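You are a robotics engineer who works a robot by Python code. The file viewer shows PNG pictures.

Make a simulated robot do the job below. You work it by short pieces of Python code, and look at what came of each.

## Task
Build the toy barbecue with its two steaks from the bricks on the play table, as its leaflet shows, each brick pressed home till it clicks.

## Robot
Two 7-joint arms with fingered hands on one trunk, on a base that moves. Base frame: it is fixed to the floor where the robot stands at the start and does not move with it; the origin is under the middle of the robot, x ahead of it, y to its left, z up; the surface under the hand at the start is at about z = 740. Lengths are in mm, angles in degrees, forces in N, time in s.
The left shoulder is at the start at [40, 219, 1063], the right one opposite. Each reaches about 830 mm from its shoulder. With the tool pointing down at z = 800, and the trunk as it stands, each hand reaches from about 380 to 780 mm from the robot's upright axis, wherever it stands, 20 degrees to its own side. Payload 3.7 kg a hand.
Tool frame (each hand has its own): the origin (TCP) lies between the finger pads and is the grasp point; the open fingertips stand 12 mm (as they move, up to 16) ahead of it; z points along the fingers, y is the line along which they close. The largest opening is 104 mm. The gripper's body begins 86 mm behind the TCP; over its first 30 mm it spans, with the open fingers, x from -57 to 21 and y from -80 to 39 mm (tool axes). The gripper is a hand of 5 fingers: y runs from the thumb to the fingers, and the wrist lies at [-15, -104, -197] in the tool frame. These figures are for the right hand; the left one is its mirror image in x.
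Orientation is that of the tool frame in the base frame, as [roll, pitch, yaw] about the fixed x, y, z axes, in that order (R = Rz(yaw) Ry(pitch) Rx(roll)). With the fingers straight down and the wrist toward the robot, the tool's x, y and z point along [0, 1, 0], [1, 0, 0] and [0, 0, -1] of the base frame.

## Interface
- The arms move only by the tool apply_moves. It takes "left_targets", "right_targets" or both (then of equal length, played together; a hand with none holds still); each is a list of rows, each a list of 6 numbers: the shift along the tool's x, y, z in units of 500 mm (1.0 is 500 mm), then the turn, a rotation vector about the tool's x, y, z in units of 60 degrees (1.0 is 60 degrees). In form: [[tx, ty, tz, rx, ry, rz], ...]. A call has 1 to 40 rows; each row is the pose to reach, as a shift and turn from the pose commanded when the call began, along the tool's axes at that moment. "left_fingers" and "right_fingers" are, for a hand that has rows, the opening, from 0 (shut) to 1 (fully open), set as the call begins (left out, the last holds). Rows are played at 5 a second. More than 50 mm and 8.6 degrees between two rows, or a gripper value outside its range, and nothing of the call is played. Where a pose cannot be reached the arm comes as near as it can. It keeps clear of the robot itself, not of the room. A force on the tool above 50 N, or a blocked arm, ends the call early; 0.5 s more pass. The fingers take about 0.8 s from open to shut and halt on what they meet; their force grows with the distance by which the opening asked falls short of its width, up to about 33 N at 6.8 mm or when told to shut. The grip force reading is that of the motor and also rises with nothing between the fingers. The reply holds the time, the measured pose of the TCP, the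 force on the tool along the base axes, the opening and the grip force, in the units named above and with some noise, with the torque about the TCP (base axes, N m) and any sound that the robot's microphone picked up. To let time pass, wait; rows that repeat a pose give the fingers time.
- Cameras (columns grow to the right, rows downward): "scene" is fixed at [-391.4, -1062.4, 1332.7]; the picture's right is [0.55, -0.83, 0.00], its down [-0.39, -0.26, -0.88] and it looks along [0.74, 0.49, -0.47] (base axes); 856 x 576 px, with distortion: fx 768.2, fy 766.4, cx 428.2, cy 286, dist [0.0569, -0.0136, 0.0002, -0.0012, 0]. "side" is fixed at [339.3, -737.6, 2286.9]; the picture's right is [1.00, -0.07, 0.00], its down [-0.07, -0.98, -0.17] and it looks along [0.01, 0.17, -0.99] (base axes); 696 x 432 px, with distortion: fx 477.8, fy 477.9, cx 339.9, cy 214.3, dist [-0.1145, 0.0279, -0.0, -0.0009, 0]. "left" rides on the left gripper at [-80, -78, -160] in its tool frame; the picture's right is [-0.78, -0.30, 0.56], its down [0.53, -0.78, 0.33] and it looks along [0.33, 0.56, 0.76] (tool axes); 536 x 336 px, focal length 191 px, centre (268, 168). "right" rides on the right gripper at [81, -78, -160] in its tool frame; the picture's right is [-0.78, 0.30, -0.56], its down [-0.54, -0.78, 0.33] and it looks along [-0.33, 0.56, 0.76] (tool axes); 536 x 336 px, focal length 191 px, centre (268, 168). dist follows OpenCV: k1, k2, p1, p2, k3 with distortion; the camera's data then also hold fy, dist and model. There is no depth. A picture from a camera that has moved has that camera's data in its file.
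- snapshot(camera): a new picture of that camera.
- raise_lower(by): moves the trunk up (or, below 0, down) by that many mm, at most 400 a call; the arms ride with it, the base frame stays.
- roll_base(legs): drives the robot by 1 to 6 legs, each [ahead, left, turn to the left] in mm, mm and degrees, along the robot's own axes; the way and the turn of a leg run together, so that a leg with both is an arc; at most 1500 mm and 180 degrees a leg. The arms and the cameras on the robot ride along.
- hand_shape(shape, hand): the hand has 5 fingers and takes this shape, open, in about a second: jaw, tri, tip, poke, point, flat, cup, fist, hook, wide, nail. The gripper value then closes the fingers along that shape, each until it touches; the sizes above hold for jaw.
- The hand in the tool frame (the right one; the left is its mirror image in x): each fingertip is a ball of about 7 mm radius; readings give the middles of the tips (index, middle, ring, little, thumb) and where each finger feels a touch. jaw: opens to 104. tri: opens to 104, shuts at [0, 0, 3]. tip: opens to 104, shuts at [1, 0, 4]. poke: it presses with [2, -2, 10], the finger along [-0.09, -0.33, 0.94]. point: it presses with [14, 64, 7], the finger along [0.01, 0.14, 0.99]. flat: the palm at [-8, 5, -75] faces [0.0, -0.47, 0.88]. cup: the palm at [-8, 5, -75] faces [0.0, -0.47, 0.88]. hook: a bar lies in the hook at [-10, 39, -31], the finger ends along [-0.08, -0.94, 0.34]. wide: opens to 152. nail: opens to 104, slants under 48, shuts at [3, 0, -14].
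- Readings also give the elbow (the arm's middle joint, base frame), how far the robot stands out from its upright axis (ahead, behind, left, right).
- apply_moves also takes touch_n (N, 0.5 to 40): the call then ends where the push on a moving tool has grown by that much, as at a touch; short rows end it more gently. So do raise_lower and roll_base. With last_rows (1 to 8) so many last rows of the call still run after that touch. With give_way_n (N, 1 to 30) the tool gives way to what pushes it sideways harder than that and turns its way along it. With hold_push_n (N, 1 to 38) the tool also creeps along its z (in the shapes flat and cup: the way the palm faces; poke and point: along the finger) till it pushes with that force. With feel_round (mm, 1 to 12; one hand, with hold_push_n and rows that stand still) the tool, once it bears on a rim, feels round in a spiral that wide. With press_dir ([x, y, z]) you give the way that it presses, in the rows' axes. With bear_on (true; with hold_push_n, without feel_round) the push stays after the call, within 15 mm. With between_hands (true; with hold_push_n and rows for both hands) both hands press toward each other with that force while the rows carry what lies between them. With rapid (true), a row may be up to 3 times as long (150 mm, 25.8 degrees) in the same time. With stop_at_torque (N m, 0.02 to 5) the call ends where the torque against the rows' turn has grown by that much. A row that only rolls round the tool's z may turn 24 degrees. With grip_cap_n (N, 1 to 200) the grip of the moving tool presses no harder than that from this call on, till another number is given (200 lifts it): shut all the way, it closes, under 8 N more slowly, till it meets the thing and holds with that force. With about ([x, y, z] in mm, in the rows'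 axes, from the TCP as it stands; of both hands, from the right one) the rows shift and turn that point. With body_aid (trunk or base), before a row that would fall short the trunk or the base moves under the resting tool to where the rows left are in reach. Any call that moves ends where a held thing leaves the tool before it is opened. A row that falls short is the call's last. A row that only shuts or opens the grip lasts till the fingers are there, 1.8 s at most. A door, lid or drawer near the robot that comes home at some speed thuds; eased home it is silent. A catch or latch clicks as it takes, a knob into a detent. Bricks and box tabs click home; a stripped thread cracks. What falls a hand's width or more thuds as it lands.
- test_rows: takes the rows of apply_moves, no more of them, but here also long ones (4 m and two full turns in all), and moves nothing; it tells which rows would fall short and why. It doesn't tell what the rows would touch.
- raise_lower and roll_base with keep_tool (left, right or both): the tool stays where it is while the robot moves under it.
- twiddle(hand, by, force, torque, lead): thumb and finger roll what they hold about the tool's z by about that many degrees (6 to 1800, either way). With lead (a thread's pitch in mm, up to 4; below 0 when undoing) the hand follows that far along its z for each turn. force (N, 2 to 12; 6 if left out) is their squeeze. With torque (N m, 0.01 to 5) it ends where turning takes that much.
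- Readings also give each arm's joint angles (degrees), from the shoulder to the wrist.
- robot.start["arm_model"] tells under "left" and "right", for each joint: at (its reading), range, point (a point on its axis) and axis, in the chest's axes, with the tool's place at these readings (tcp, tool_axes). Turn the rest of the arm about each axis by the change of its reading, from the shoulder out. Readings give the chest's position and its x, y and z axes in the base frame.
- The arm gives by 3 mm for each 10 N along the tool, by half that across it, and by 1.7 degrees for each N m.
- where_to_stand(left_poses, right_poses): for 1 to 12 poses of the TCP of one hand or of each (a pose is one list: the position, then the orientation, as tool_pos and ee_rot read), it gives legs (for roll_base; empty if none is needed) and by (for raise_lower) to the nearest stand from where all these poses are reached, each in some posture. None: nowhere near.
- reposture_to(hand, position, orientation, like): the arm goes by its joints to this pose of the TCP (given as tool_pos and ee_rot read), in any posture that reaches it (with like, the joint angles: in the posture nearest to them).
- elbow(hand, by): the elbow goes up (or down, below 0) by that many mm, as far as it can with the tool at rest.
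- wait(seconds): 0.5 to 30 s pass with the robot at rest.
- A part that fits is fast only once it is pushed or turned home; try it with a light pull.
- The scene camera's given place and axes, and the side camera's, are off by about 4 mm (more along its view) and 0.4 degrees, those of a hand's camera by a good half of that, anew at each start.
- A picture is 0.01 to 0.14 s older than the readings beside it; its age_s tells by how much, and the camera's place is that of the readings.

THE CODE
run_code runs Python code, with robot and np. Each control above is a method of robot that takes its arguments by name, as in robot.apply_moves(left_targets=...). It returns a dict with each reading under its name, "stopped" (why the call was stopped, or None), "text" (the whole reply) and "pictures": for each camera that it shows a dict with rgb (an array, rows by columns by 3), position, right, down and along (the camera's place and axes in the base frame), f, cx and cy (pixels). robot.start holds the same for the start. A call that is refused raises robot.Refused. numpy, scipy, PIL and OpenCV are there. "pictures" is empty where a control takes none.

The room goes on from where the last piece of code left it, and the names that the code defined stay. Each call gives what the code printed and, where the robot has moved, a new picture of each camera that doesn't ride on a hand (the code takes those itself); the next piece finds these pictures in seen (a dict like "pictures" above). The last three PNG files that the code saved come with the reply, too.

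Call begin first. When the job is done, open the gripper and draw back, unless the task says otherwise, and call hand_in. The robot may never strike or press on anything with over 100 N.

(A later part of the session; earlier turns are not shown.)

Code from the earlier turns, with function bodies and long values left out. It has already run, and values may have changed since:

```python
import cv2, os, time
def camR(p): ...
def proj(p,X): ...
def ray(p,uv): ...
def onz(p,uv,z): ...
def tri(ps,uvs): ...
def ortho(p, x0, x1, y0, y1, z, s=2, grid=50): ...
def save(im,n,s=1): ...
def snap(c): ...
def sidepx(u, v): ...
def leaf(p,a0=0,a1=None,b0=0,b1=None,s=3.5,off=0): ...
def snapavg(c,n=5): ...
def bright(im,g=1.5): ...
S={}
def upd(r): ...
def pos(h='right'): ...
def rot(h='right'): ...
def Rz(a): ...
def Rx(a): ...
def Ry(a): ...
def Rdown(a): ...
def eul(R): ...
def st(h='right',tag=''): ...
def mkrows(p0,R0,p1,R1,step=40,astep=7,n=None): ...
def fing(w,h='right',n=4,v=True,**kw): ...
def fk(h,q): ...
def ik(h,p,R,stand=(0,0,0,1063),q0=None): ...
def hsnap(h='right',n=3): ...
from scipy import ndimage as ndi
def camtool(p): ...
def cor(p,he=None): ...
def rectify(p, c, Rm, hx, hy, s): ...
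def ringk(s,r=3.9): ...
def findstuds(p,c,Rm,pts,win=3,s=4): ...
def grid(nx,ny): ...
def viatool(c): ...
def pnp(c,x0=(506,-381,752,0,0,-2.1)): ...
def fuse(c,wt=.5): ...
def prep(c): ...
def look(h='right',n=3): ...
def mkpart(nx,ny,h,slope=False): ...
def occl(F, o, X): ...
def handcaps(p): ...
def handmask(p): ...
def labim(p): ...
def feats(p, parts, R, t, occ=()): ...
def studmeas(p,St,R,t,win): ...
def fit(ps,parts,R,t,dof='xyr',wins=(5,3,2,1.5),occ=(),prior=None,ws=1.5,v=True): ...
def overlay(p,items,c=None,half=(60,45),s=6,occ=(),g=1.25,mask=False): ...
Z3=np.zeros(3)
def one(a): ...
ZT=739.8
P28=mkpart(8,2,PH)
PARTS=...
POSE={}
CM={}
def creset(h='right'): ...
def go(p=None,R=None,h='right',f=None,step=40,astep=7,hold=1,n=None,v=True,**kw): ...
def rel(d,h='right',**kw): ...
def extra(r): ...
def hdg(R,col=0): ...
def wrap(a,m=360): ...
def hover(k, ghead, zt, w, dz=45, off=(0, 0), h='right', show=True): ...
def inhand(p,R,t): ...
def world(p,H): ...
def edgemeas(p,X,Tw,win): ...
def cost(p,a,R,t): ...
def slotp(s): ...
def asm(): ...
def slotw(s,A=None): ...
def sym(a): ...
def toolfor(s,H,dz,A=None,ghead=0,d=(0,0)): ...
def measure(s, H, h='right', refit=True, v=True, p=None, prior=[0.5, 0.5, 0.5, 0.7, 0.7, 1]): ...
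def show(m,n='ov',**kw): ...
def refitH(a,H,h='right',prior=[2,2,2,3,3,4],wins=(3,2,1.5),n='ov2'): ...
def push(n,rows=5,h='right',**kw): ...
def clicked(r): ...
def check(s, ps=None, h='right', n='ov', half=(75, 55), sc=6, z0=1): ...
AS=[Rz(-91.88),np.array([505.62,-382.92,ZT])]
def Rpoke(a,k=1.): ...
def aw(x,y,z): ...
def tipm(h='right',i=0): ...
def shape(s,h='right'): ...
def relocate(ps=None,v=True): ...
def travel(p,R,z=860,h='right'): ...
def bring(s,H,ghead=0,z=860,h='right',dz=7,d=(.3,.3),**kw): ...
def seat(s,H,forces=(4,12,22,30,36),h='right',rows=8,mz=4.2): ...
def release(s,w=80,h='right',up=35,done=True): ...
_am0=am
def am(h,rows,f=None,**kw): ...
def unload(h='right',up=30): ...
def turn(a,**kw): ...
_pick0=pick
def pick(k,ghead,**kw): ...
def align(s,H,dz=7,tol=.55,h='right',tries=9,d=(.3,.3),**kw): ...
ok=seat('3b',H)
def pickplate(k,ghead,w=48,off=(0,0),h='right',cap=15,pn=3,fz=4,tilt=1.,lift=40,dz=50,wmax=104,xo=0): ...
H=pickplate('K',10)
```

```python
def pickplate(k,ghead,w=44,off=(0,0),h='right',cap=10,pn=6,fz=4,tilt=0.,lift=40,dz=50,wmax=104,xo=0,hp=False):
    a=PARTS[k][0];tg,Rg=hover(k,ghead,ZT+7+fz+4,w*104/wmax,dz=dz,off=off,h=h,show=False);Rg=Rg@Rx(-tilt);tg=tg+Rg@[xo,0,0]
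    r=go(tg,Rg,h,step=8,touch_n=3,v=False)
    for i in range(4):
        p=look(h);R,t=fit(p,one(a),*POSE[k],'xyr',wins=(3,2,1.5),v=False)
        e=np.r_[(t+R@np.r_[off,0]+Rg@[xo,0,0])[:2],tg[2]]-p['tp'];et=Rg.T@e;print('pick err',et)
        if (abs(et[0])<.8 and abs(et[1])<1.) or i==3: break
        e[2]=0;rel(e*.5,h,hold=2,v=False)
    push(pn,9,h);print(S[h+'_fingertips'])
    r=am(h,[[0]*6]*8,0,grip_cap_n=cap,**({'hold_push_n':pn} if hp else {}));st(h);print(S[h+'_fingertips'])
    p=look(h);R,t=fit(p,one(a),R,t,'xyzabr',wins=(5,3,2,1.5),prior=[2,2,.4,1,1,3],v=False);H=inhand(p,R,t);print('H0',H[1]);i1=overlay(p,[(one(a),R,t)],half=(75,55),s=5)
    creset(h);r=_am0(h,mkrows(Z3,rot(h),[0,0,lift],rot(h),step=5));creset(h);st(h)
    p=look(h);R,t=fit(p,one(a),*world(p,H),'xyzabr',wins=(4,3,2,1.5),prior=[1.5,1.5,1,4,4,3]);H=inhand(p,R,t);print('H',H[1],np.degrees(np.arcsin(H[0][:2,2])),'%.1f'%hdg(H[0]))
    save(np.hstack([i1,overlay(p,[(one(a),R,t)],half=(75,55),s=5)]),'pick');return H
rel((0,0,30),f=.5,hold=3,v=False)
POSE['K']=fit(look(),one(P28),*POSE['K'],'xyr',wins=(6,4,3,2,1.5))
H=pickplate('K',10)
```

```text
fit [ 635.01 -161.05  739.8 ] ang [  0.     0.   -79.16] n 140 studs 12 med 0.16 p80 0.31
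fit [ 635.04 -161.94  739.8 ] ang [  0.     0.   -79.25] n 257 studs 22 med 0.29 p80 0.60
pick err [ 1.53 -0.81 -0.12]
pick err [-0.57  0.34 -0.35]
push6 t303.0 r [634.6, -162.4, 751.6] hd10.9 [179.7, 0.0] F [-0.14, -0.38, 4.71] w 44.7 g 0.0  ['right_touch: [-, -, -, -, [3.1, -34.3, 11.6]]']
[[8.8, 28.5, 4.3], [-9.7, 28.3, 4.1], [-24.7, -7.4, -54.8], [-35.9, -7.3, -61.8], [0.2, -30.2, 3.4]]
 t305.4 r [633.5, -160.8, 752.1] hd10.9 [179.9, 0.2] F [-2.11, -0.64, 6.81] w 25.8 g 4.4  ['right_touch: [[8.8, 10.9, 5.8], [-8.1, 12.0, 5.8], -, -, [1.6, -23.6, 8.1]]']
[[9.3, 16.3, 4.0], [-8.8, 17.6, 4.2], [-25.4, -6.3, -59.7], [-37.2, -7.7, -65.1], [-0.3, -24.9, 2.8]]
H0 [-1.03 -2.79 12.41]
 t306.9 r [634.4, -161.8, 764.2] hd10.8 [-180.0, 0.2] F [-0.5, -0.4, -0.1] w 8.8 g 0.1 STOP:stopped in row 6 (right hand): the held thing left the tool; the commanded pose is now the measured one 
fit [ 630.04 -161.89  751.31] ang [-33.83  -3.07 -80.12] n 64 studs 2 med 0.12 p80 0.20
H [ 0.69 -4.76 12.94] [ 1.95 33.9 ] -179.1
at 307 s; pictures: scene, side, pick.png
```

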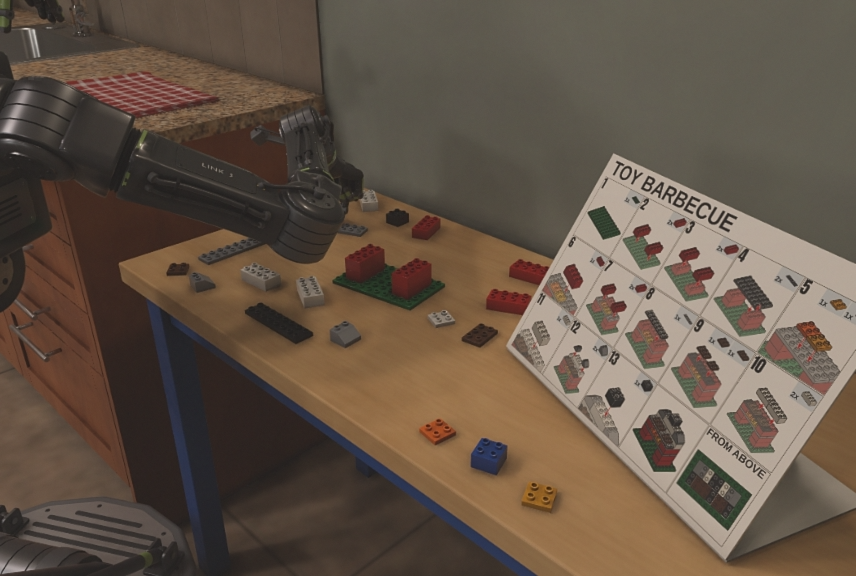

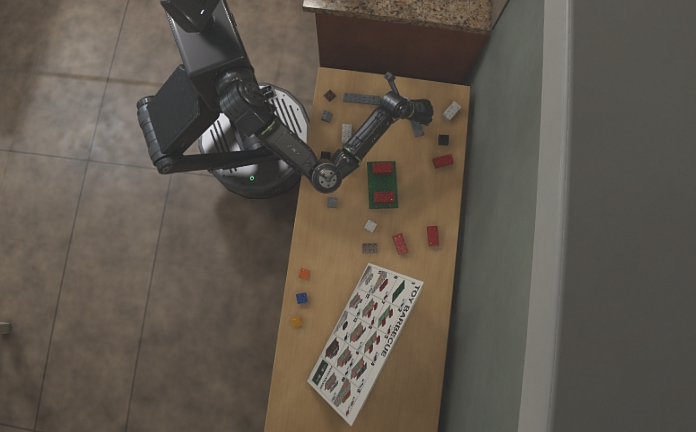

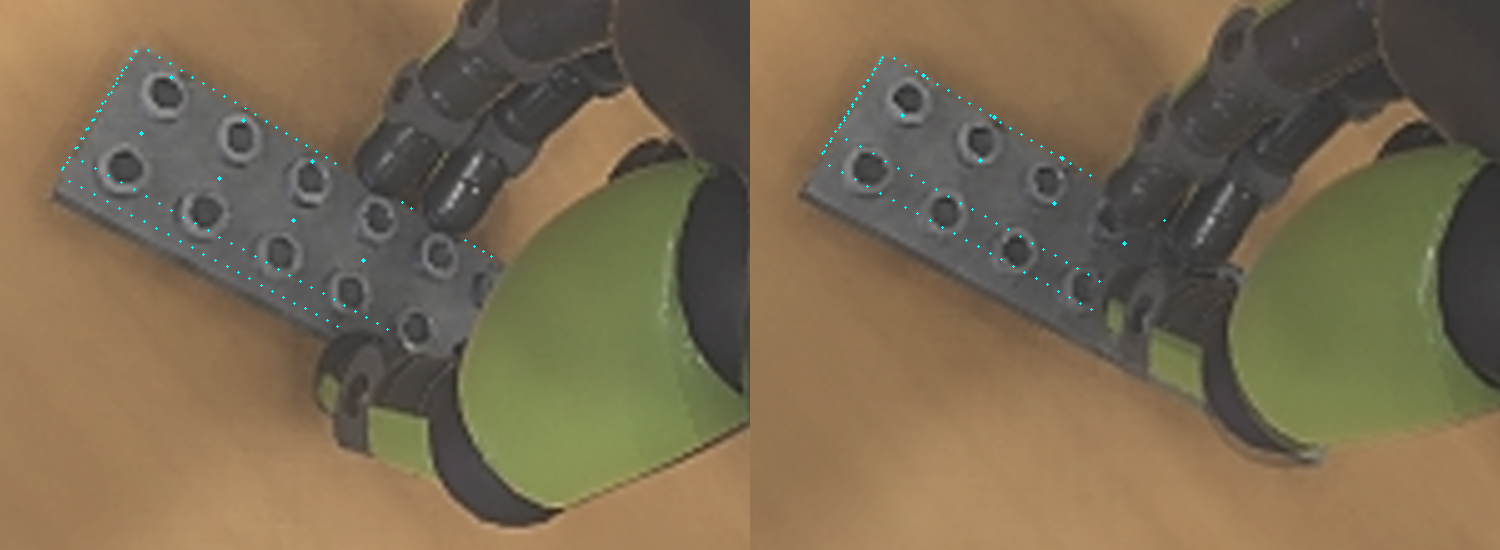

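```python
rel((0,0,30),hold=2,v=False);shape('nail');fing(44)
POSE['K']=fit(look(),one(P28),Rz(-80),[630,-162,ZT],'xyr',wins=(6,4,3,2,1.5))
tg,Rg=hover('K',10,ZT+12,44,dz=40,show=False);tg=tg+Rg@[-1,0,0]
go(tg,Rg,step=8,touch_n=3);print(S['right_fingertips'])
p=look();R,t=fit(p,one(P28),*POSE['K'],'xyr',wins=(3,2,1.5));print(Rg.T@(t-p['tp']))
push(3,10);print(S['right_fingertips'])
p=look();print(p['tp']);save(overlay(p,[(one(P28),*fit(p,one(P28),R,t,'xyr',wins=(3,2,1.5)))],half=(75,55),s=7),'ov')
```

```text
t311.2 r [635.5, -161.6, 795.9] hd10.8 [-180.0, 0.2] F [0.22, 0.22, -0.01] w 44.2 g 0.0  
fit [ 631.47 -161.81  739.8 ] ang [  0.     0.   -78.85] n 144 studs 11 med 0.11 p80 0.23
fit [ 631.82 -162.2   739.8 ] ang [  0.     0.   -78.82] n 270 studs 22 med 0.21 p80 0.90
 t314.1 r [631.9, -163.5, 749.0] hd11.4 [180.0, 0.0] F [0.6, 0.3, -0.1] w 44.2 g 0.1  
[[1.0, 29.5, -13.3], [-9.6, -3.5, -46.9], [-24.9, -7.3, -55.3], [-34.9, -7.6, -62.8], [0.7, -29.7, -14.6]]
fit [ 631.31 -162.45  739.8 ] ang [  0.     0.   -78.95] n 118 studs 11 med 0.18 p80 0.32
[ 1.54 -0.69  9.82]
push3 t316.4 r [632.3, -163.7, 737.8] hd11.3 [180.0, 0.0] F [-0.01, -0.24, -0.06] w 44.2 g 0.1  
[[1.0, 29.5, -13.3], [-9.6, -3.5, -46.9], [-24.9, -7.3, -55.3], [-34.9, -7.6, -62.8], [0.7, -29.7, -14.6]]
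[ 632.44 -163.54  737.93]
fit [ 631.35 -162.05  739.8 ] ang [  0.     0.   -79.01] n 120 studs 10 med 0.12 p80 0.28
at 316 s; pictures: scene, side, ov.png
```

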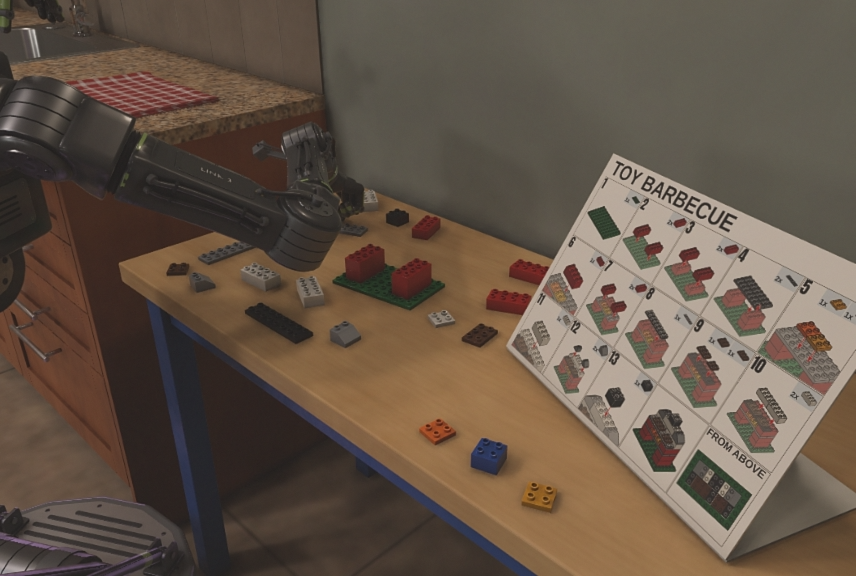

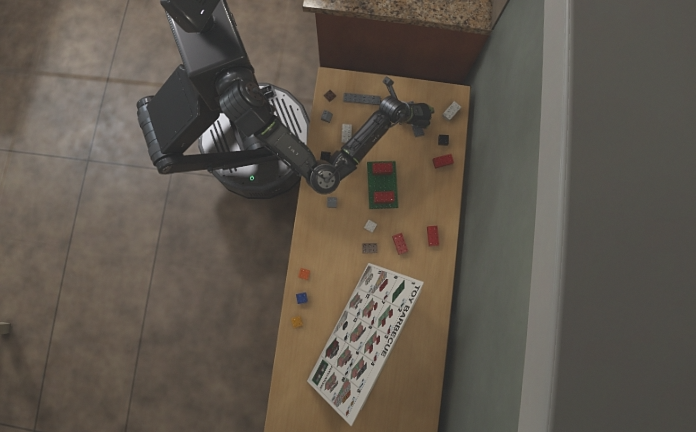

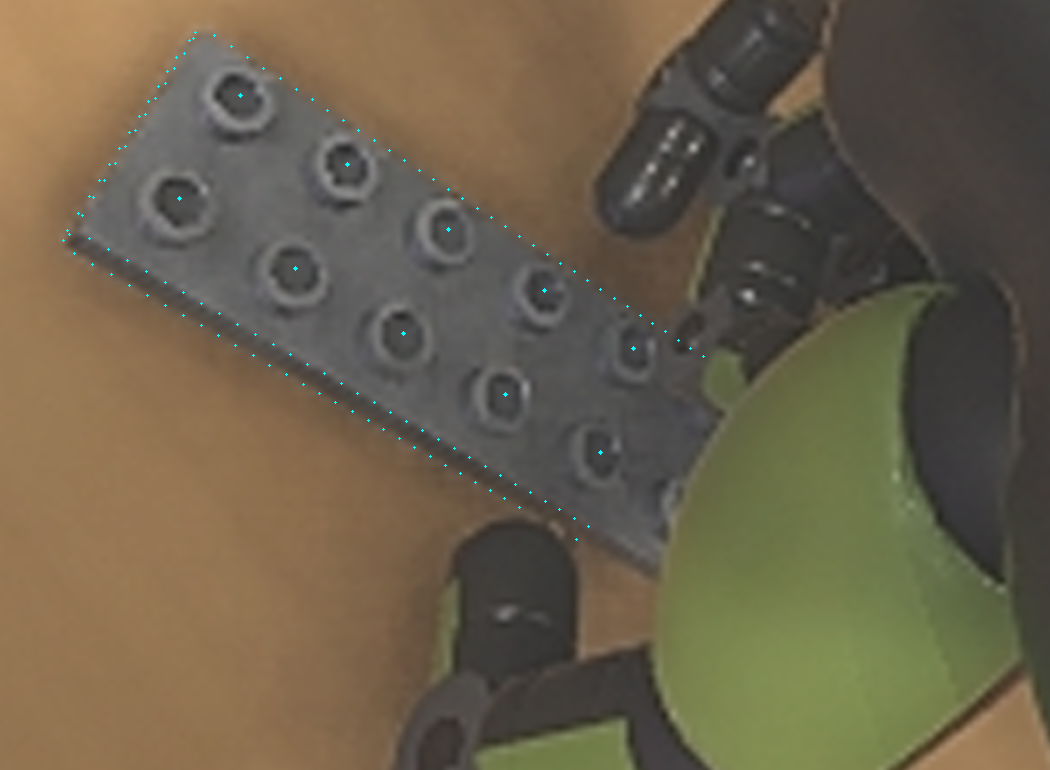

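```python
creset();rel(Rg@[.8,-.5,0],hold=2,v=False)
push(3,12);print(S['right_fingertips']);p=look();print(p['tp'])
r=am('right',[[0]*6]*10,0,hold_push_n=3,grip_cap_n=5);st();print(S['right_fingertips'])
p=look();R,t=fit(p,one(P28),*POSE['K'],'xyzabr',wins=(5,3,2,1.5),prior=[2,2,1,2,2,3]);H=inhand(p,R,t);print(H[1]);i1=overlay(p,[(one(P28),R,t)],half=(75,55),s=5)
creset();r=_am0('right',mkrows(Z3,rot(),[0,0,16],rot(),step=4));creset();st();print(S['right_fingertips'])
p=look();R,t=fit(p,one(P28),*world(p,H),'xyzabr',wins=(5,3,2,1.5),prior=[2,2,2,5,5,3]);H=inhand(p,R,t);print(H[1])
save(np.hstack([i1,overlay(p,[(one(P28),R,t)],half=(75,55),s=5)]),'pick')
```

```text
push3 t319.7 r [631.8, -163.6, 732.9] hd11.3 [179.8, 0.0] F [0.27, -0.08, 2.1] w 43.8 g 0.0  ['right_touch: [[4.7, 25.1, -6.4], -, -, -, -]']
[[1.2, 28.8, -14.5], [-9.6, -3.5, -46.9], [-24.9, -7.3, -55.3], [-34.9, -7.6, -62.8], [0.7, -29.7, -14.6]]
[ 631.6  -163.73  733.1 ]
 t322.3 r [631.2, -163.2, 734.2] hd11.4 [-180.0, 0.1] F [-0.09, -0.23, 3.31] w 26.7 g 4.9  ['right_touch: [[0.6, 11.7, -10.1], -, -, -, [-0.3, -20.2, -10.6]]']
[[3.2, 16.9, -13.6], [-8.5, -3.3, -57.0], [-24.1, -6.3, -62.3], [-36.1, -5.7, -69.4], [1.5, -26.1, -14.4]]
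fit [ 628.19 -162.24  739.73] ang [ -9.51  -1.77 -78.33] n 81 studs 0 med 0.09 p80 0.30
[ 1.53 -3.37 -6.06]
 t323.4 r [630.6, -161.4, 748.7] hd11.4 [-180.0, 0.0] F [-0.5, -0.3, -0.4] w 26.0 g 5.0  ['right_touch: [[-1.2, 11.6, -7.3], -, -, -, [-2.1, -19.6, -6.4]]']
[[2.2, 17.0, -12.8], [-8.5, -3.3, -57.0], [-25.2, -5.4, -64.0], [-36.9, -5.3, -69.0], [2.2, -24.1, -15.0]]
fit [ 614.54 -162.    779.13] ang [-29.46  -7.43 -76.08] n 76 studs 1 med 0.08 p80 0.18
[  3.34 -16.07 -30.9 ]
at 323 s; pictures: scene, side, pick.png
```

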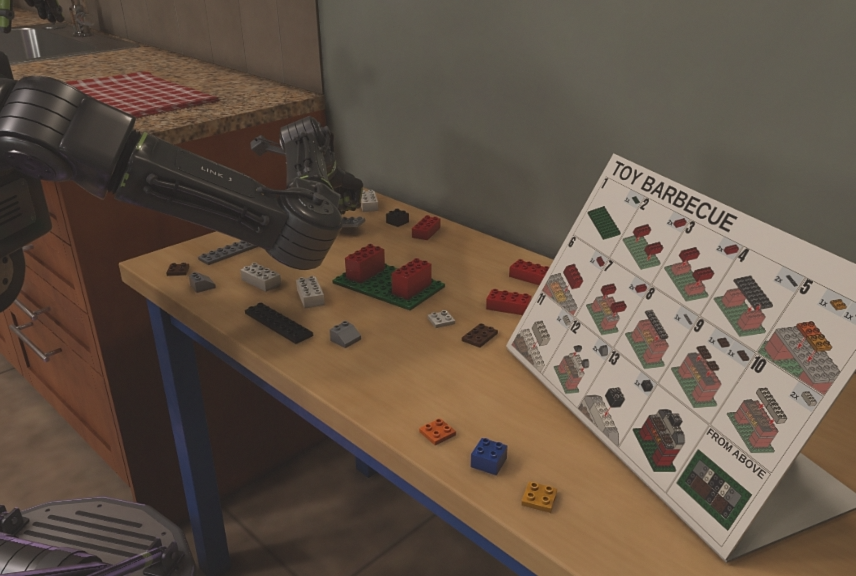

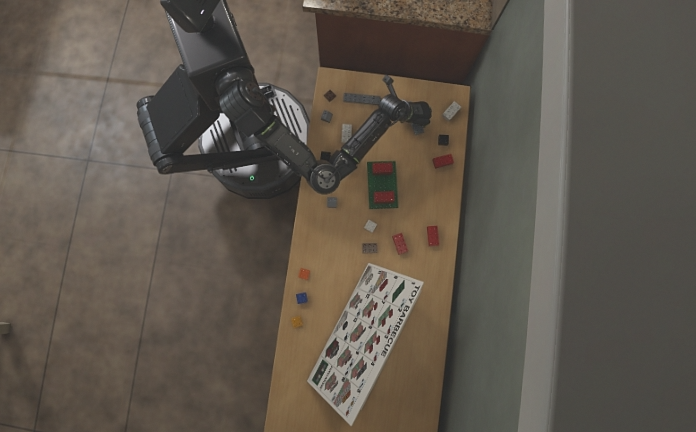

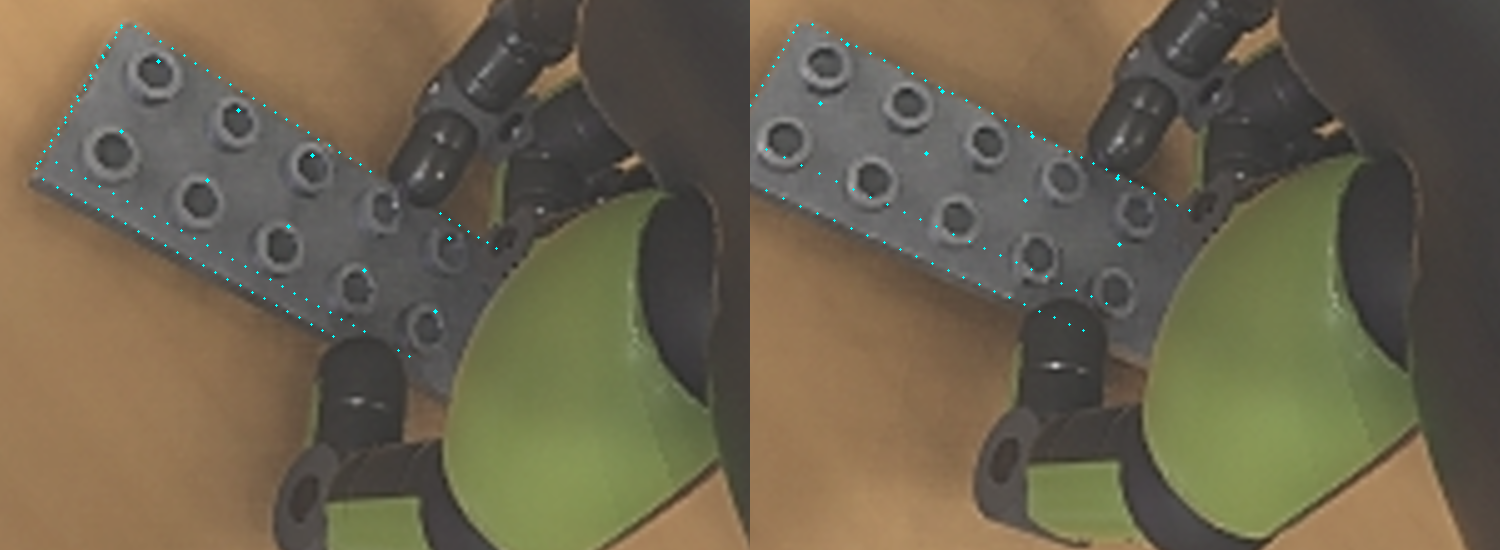

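```python
def coarse(p,a,R,t,rng=7.5,arng=10,occ=(),s=3):
    E,Tn,St=feats(p,one(a),R,t,occ)
    if len(St)<2: return R,t
    hx=np.ceil(np.abs(St[:,0]).max()+rng+22);hy=np.ceil(np.abs(St[:,1]).max()+rng+22);z=St[0,2]
    im,uv=rectify(p,t+R@[0,0,z],R,hx,hy,s);m=ndi.gaussian_filter(np.clip(cv2.filter2D(np.log(im.astype(np.float32).mean(2)+10),-1,ringk(s)),-.05,.25),1.5)
    best=(-9,);g=np.arange(-rng,rng+.1,.5);DX,DY=np.meshgrid(g,g,indexing='ij')
    for an in np.arange(-arng,arng+.1,1.):
        Q=St@Rz(an).T;sc=sum(ndi.map_coordinates(m,[(q[0]+DX+hx)*s,(q[1]+DY+hy)*s],order=1) for q in Q);i=np.unravel_index(sc.argmax(),sc.shape)
        if sc[i]>best[0]: best=(sc[i],an,DX[i],DY[i])
    return R@Rz(best[1]),t+R@[best[2],best[3],0]
def fitH(a,H,h='right',prior=[2,2,1.5,5,5,4],p=None,n='pick',co=True,occ=(),v=True):
    p=p or look(h);R,t=world(p,H)
    if co: R,t=coarse(p,a,R,t,occ=occ)
    R,t=fit(p,one(a),R,t,'xyzabr',wins=(2.5,2,1.5,1.5),prior=prior,ws=2.5,occ=occ,v=v);H=inhand(p,R,t)
    print('H',H[1],'lean',np.degrees(np.arcsin(H[0][:2,2])),'yaw %.1f'%hdg(H[0]))
    if n: save(overlay(p,[(one(a),R,t)],half=(85,60),s=6,occ=occ),n)
    return H
H=(Rdown(11.4).T@Rz(-78.5),np.array([1,-4,-6.]))
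H=fitH(P28,H);upd(robot.wait(seconds=1.5));st();H=fitH(P28,H,co=False)
ps=snapavg('scene',3);u=proj(ps,pos()).astype(int);save(bright(ps['rgb'][u[1]-50:u[1]+25,u[0]-60:u[0]+60]),'sc',7)
```

```text
fit [ 626.88 -162.05  750.3 ] ang [  0.48  -9.77 -77.12] n 88 studs 9 med 0.09 p80 0.20
H [ 0.87 -3.98 -2.08] lean [ 9.74 -0.73] yaw 178.4
 t324.9 r [630.6, -161.2, 748.6] hd11.4 [-180.0, 0.0] F [0.19, 0.01, 0.22] w 23.2 g 5.0  ['right_touch: [[0.4, 11.2, -8.1], -, -, -, [-2.9, -18.5, -6.9]]']
fit [ 627.66 -162.43  749.18] ang [  1.99  -8.98 -76.09] n 88 studs 9 med 0.09 p80 0.18
H [ 0.14 -3.34 -1.08] lean [ 8.87 -2.4 ] yaw 177.4
at 325 s; pictures: scene, side, pick.png, sc.png
```

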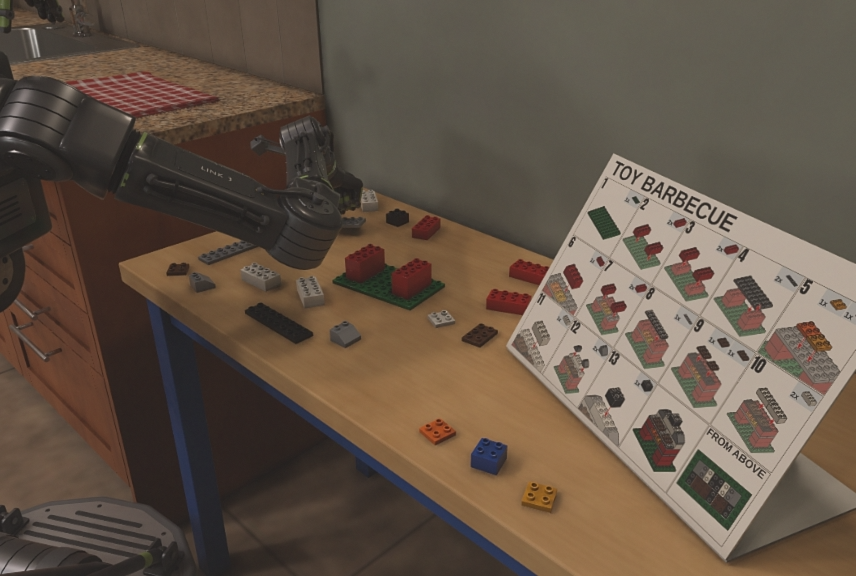

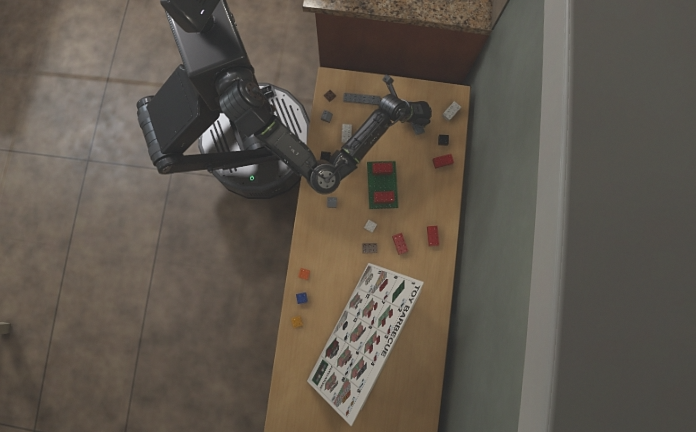

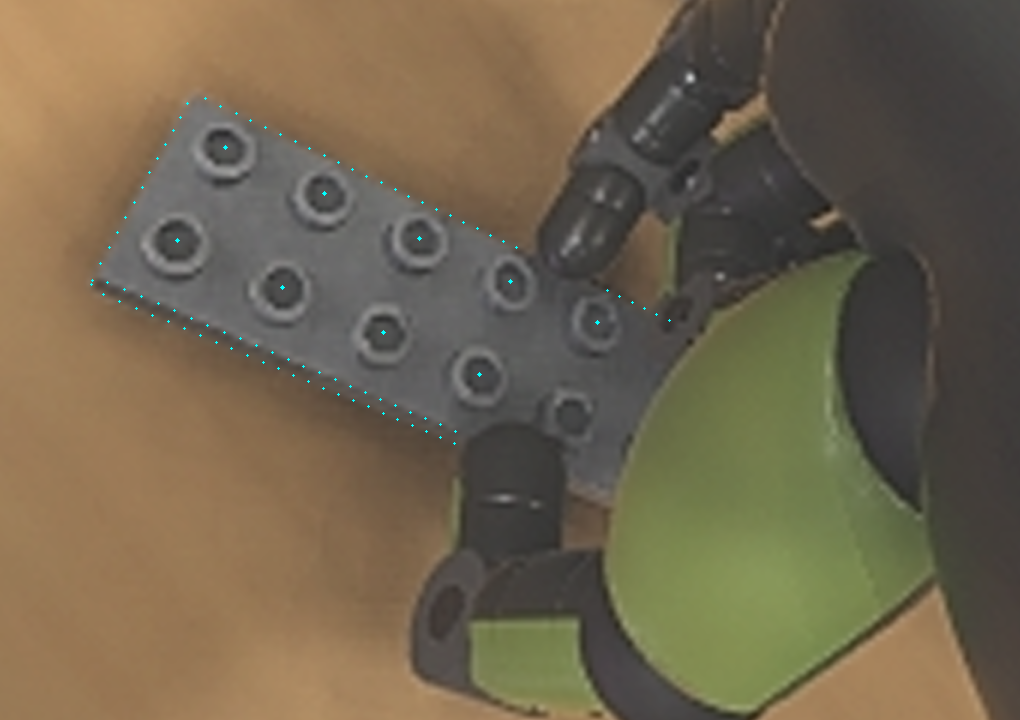

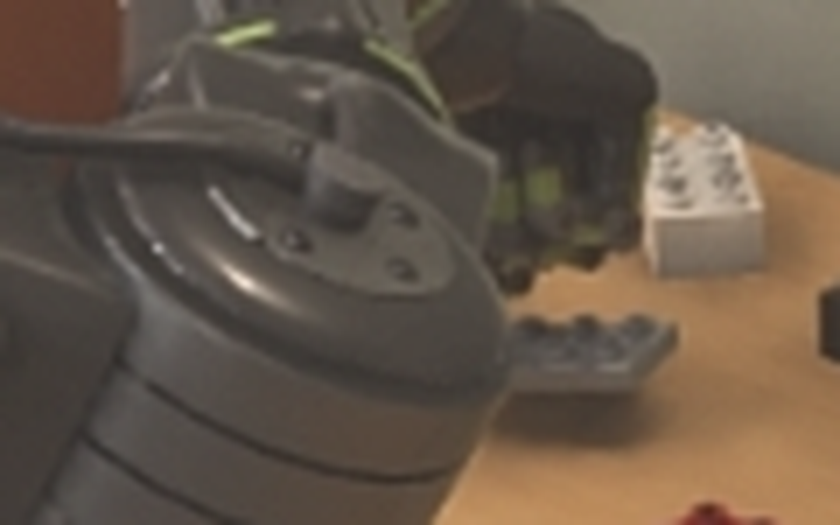

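```python
for i in range(3):
    upd(robot.wait(seconds=2));st();print(S['right_fingertips'][0],S['right_fingertips'][4]);H=fitH(P28,H,co=False,v=False)
```

```text
t326.9 r [630.5, -161.3, 748.6] hd11.4 [-180.0, 0.0] F [0.07, 0.0, 0.27] w 23.2 g 5.6  ['right_touch: [[0.8, 12.5, -8.2], -, -, -, [-3.6, -18.2, -6.3]]']
[3.2, 16.2, -12.8] [1.1, -23.7, -13.9]
H [ 0.16 -3.38 -1.11] lean [ 8.72 -2.17] yaw 177.4
 t328.9 r [630.5, -161.3, 748.6] hd11.4 [-180.0, 0.0] F [0.06, 0.09, 0.22] w 23.2 g 4.7  ['right_touch: [[1.1, 11.7, -8.4], -, -, -, [-2.5, -19.2, -6.7]]']
[3.2, 16.2, -12.8] [1.1, -23.7, -13.9]
H [ 0.15 -3.38 -1.1 ] lean [ 8.77 -2.16] yaw 177.4
 t330.9 r [630.5, -161.3, 748.5] hd11.4 [-180.0, 0.0] F [0.09, 0.18, -0.13] w 23.2 g 5.4  ['right_touch: [[1.2, 12.2, -7.8], -, -, -, [-2.7, -19.1, -6.6]]']
[3.2, 16.2, -12.8] [1.1, -23.7, -13.9]
H [ 0.15 -3.4  -1.17] lean [ 8.8  -2.15] yaw 177.4
at 331 s; pictures: scene, side, pick.png
```

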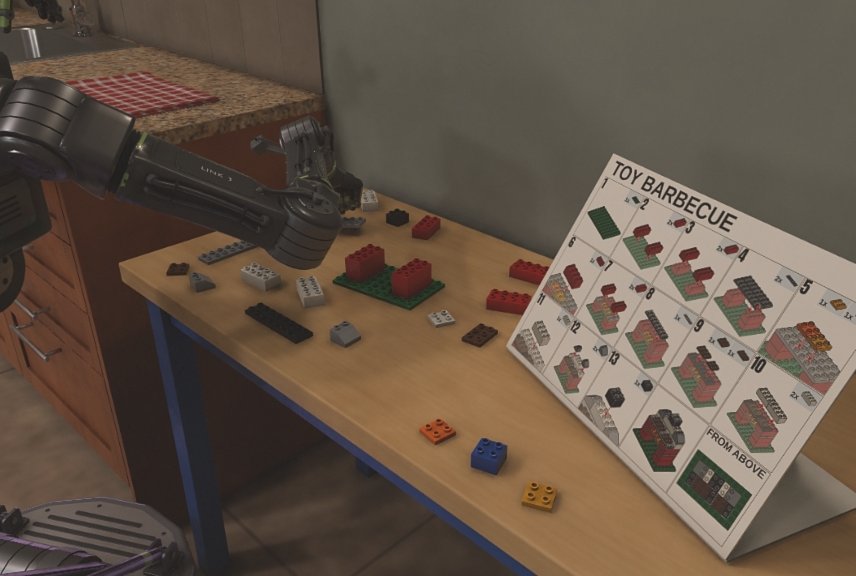

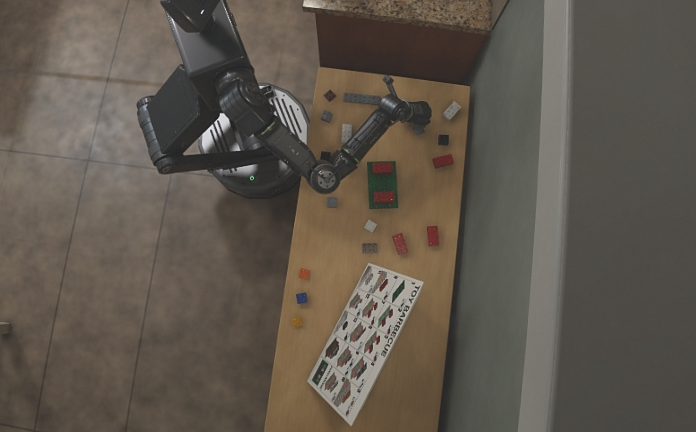

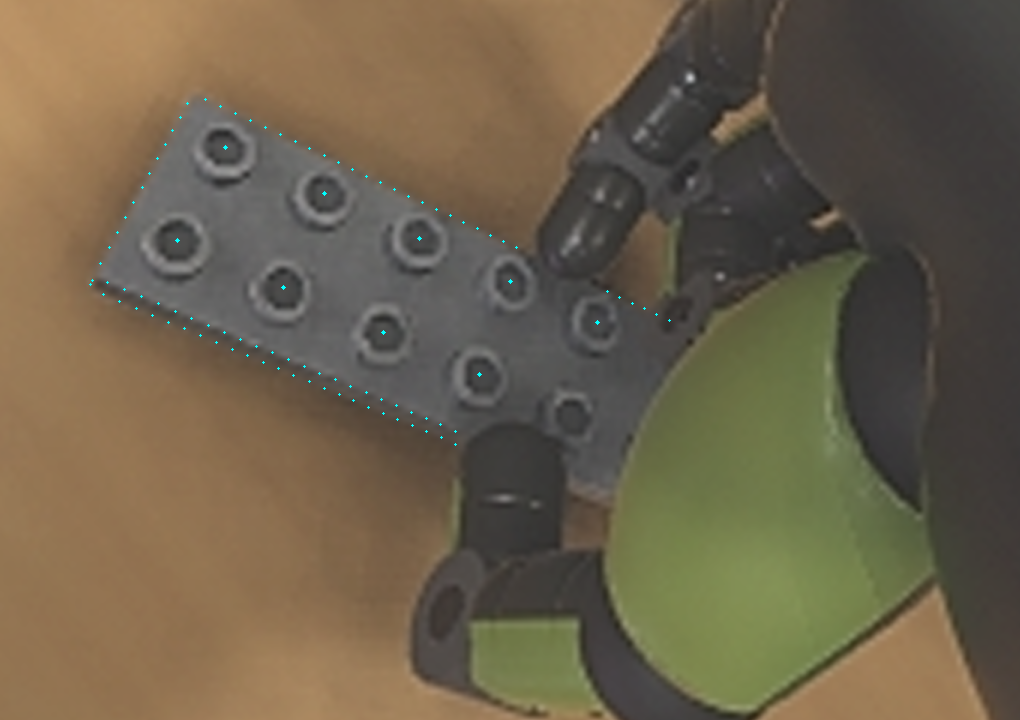

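```python
rel((0,0,6),step=3,hold=2);H=fitH(P28,H,co=False,v=False,n=None)
r=rel((0,0,-18),step=2,hold=0,touch_n=1.5);print(look()['tp'])
H=fitH(P28,(Rdown(11.4).T@Rz(-76.5),H[1]),co=True,v=True,n=None)
rel((0,0,20),step=4,hold=3);H=fitH(P28,H,co=True,v=True)
```

```text
t331.8 r [631.2, -163.3, 754.8] hd11.4 [-180.0, 0.1] F [-0.03, -0.01, 0.51] w 23.1 g 4.9  ['right_touch: [[1.0, 11.4, -8.4], -, -, -, [-2.6, -19.2, -7.4]]']
H [-0.01 -3.33 -1.03] lean [ 9.79 -2.81] yaw 177.2
 t333.7 r [631.4, -163.3, 746.2] hd11.5 [-179.9, 0.0] F [0.5, 0.2, 0.4] w 23.1 g 5.2 STOP:stopped in row 7 (right hand): the force on the tool changed by as much as was asked; the commanded pose now lies on the row's line, as far along as the tool got ['right_touch: [[1.8, 12.4, -6.6], -, -, -, [-1.7, -19.7, -6.7]]']
[ 631.63 -163.91  745.76]
fit [ 628.46 -164.37  746.6 ] ang [  1.17  -6.99 -75.33] n 88 studs 9 med 0.08 p80 0.16
H [ 0.18 -3.2  -0.83] lean [ 6.89 -1.67] yaw 176.7
 t335.4 r [632.6, -163.2, 764.0] hd11.4 [-180.0, 0.0] F [0.17, -0.01, -0.31] w 22.9 g 5.7  ['right_touch: [[2.8, 13.0, -7.8], -, -, -, [-2.2, -19.8, -6.8]]']
fit [ 629.08 -163.46  764.69] ang [  2.12  -7.6  -75.48] n 88 studs 9 med 0.14 p80 0.36
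H [ 0.04 -3.03 -0.52] lean [ 7.47 -2.53] yaw 176.9
at 335 s; pictures: scene, side, pick.png
```

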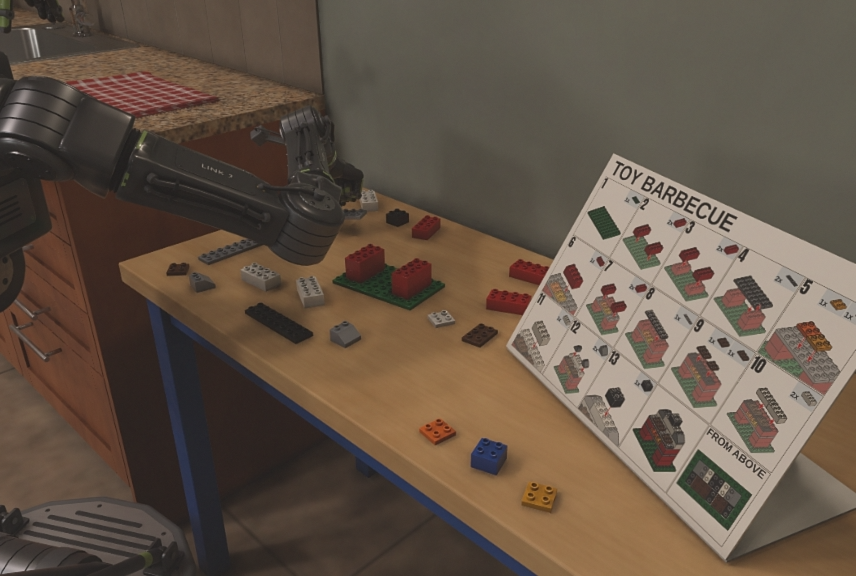

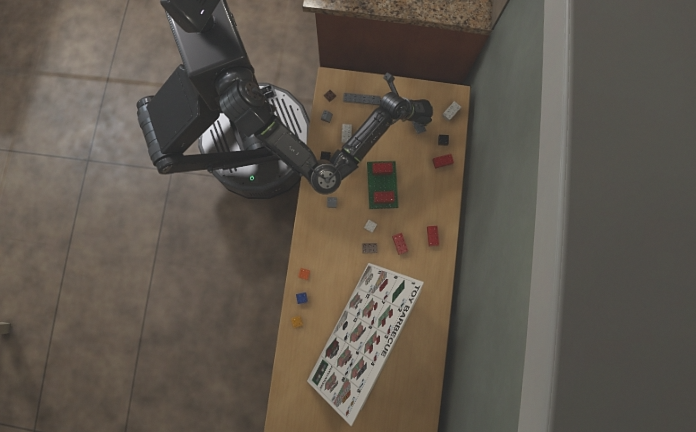

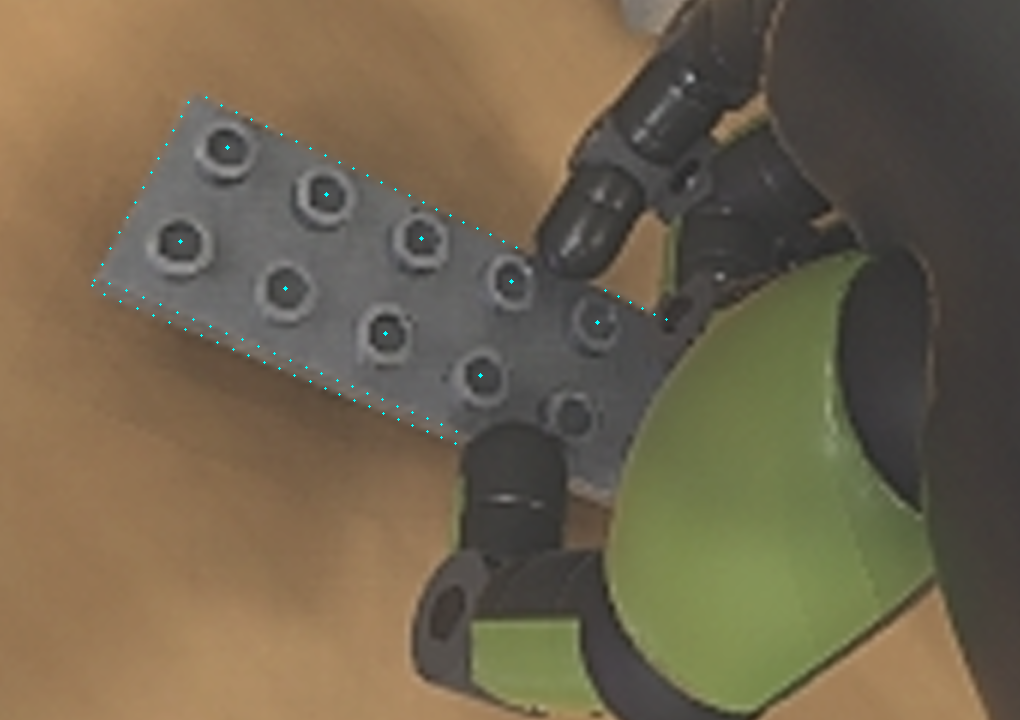

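```python
q,Rq=toolfor('4f',H,28)
go([632,-163,q[2]],Rz(10)@Rq,step=10,astep=2,v=False)
H=fitH(P28,H,co=False,n=None)
q,Rq=toolfor('4f',H,28);go(q,Rq,step=15,astep=2,hold=2)
m=measure('4f',H);AS[0]=m['A'][0];AS[1]=np.r_[m['A'][1][:2],ZT]
q,Rq=toolfor('4f',H,12);go(q,Rq,step=5,hold=2,touch_n=2)
m=measure('4f',H,prior=[1,1,1,2,2,2]);show(m,half=(100,70),s=5)
ps=snapavg('scene',3);u=proj(ps,slotw('4f')[1]).astype(int);save(bright(ps['rgb'][u[1]-50:u[1]+50,u[0]-70:u[0]+70]),'sc',7)
```

```text
fit [ 628.85 -162.3   812.26] ang [  0.54   0.16 -82.27] n 89 studs 10 med 0.11 p80 0.56
H [-0.03 -2.67  0.11] lean [ 7.17 -3.  ] yaw 176.6
 t341.4 r [488.5, -385.1, 810.0] hd-5.7 [-177.1, -7.6] F [0.14, 0.0, 0.02] w 22.9 g 4.7  ['right_touch: [[2.1, 11.5, -7.2], -, -, -, [-2.1, -19.9, -7.2]]']
fit [ 501.2  -384.57  740.23] ang [  0.     0.   -92.15] n 276 studs 17 med 0.13 p80 0.43
fit [ 485.36 -384.67  809.72] ang [ -1.57   0.43 -92.24] n 73 studs 9 med 0.08 p80 0.15
4f err [ 0.69  0.17 24.68] yaw -0.09 lean [0.43 1.57] base [ 501.2  -384.57  740.23] -92.15
 t342.5 r [487.1, -383.0, 797.0] hd-5.9 [-177.3, -7.1] F [-0.1, -0.13, 0.15] w 22.9 g 4.9  ['right_touch: [[2.7, 11.9, -7.3], -, -, -, [-1.2, -18.0, -6.0]]']
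fit [ 502.13 -384.41  739.48] ang [  0.     0.   -92.18] n 258 studs 14 med 0.13 p80 0.46
fit [ 484.22 -383.18  796.21] ang [ -1.43   0.22 -92.23] n 72 studs 9 med 0.08 p80 0.14
4f err [-0.55 -1.95 11.92] yaw -0.05 lean [0.22 1.43] base [ 502.13 -384.41  739.48] -92.18
at 343 s; pictures: scene, side, ov.png, sc.png
```

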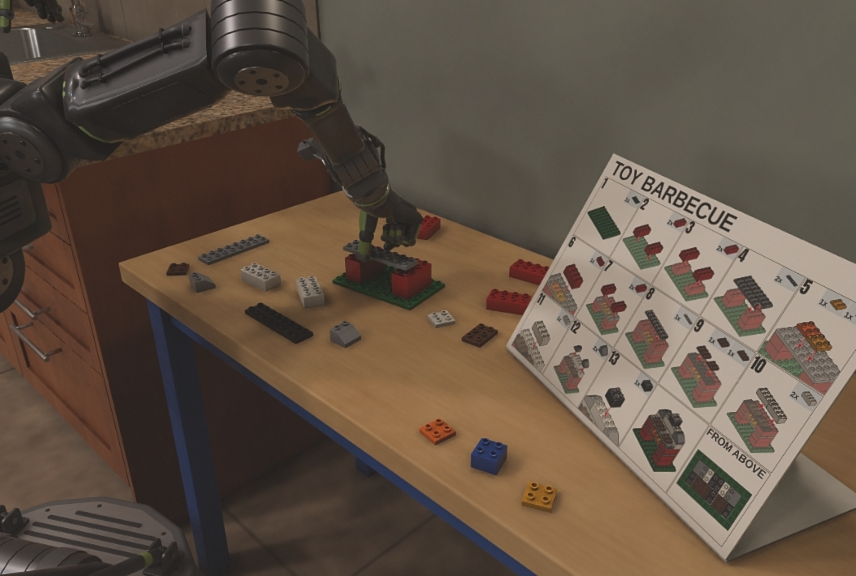

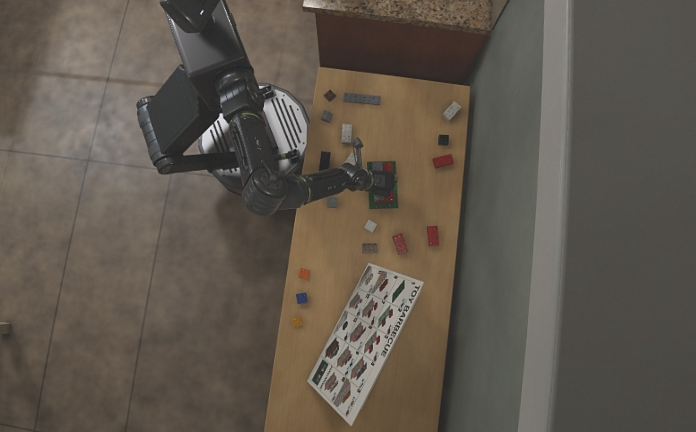

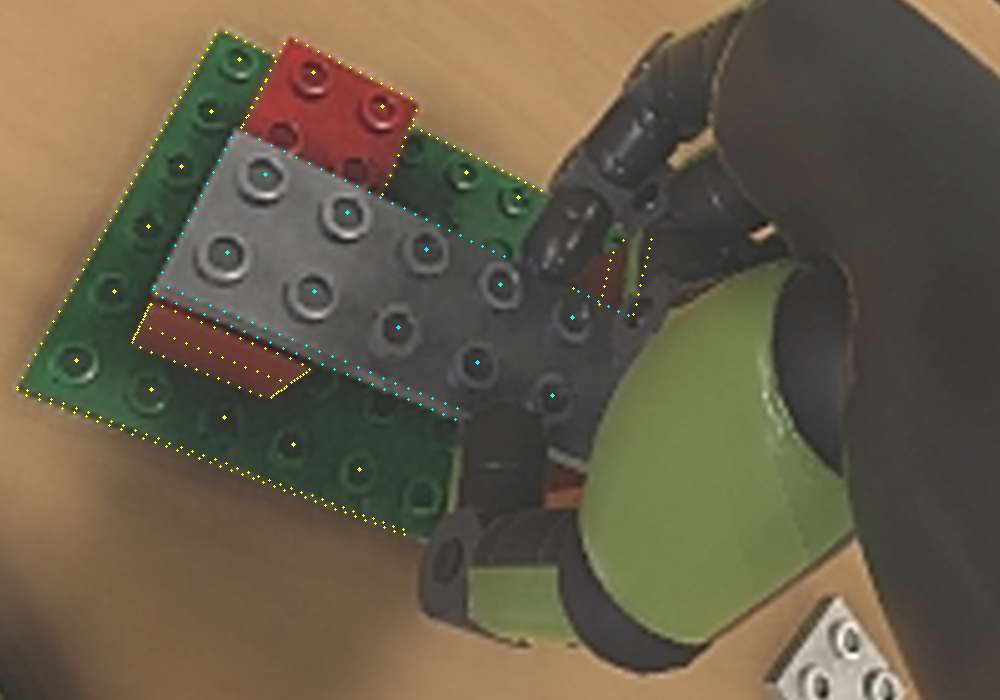

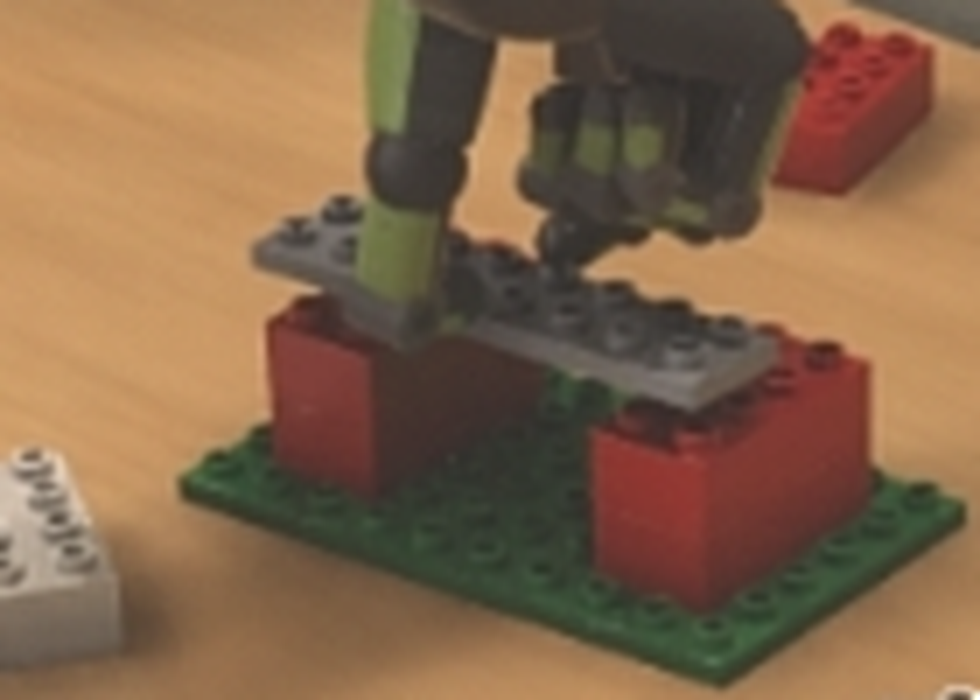

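```python
def push(n,rows=5,h='right',down=False,**kw):
    if down: kw['press_dir']=[float(x) for x in rot(h).T@[0,0,-1]]
    r=am(h,[[0]*6]*rows,hold_push_n=n,**kw);st(h,'push%g'%n);return r
H=inhand(m['p'],m['Rh'],m['th'])
m=align('4f',H,dz=7,d=(0,0))
push(2,12,down=True);m=measure('4f',H,v=False,prior=[1,1,1,2,2,2]);show(m,half=(100,70),s=5)
```

```text
4f err [-0.55 -1.97 11.95] yaw -0.05 lean [0.24 1.49] base [ 502.14 -384.41  739.47] -92.17
4f err [-0.5  -0.26  7.14] yaw 0.03 lean [0.22 1.79] base [ 502.23 -385.31  739.35] -92.20
push2 t345.8 r [489.3, -384.4, 786.8] hd-5.9 [-177.3, -7.1] F [0.07, -0.33, 0.89] w 23.3 g 5.0  ['right_touch: [[1.9, 12.5, -6.3], -, -, -, [-2.4, -19.1, -6.8]]']
4f err [0.25 0.44 1.81] yaw -0.06 lean [0.08 1.32] base [ 501.82 -384.42  739.65] -92.15
at 346 s; pictures: scene, side, ov.png
```

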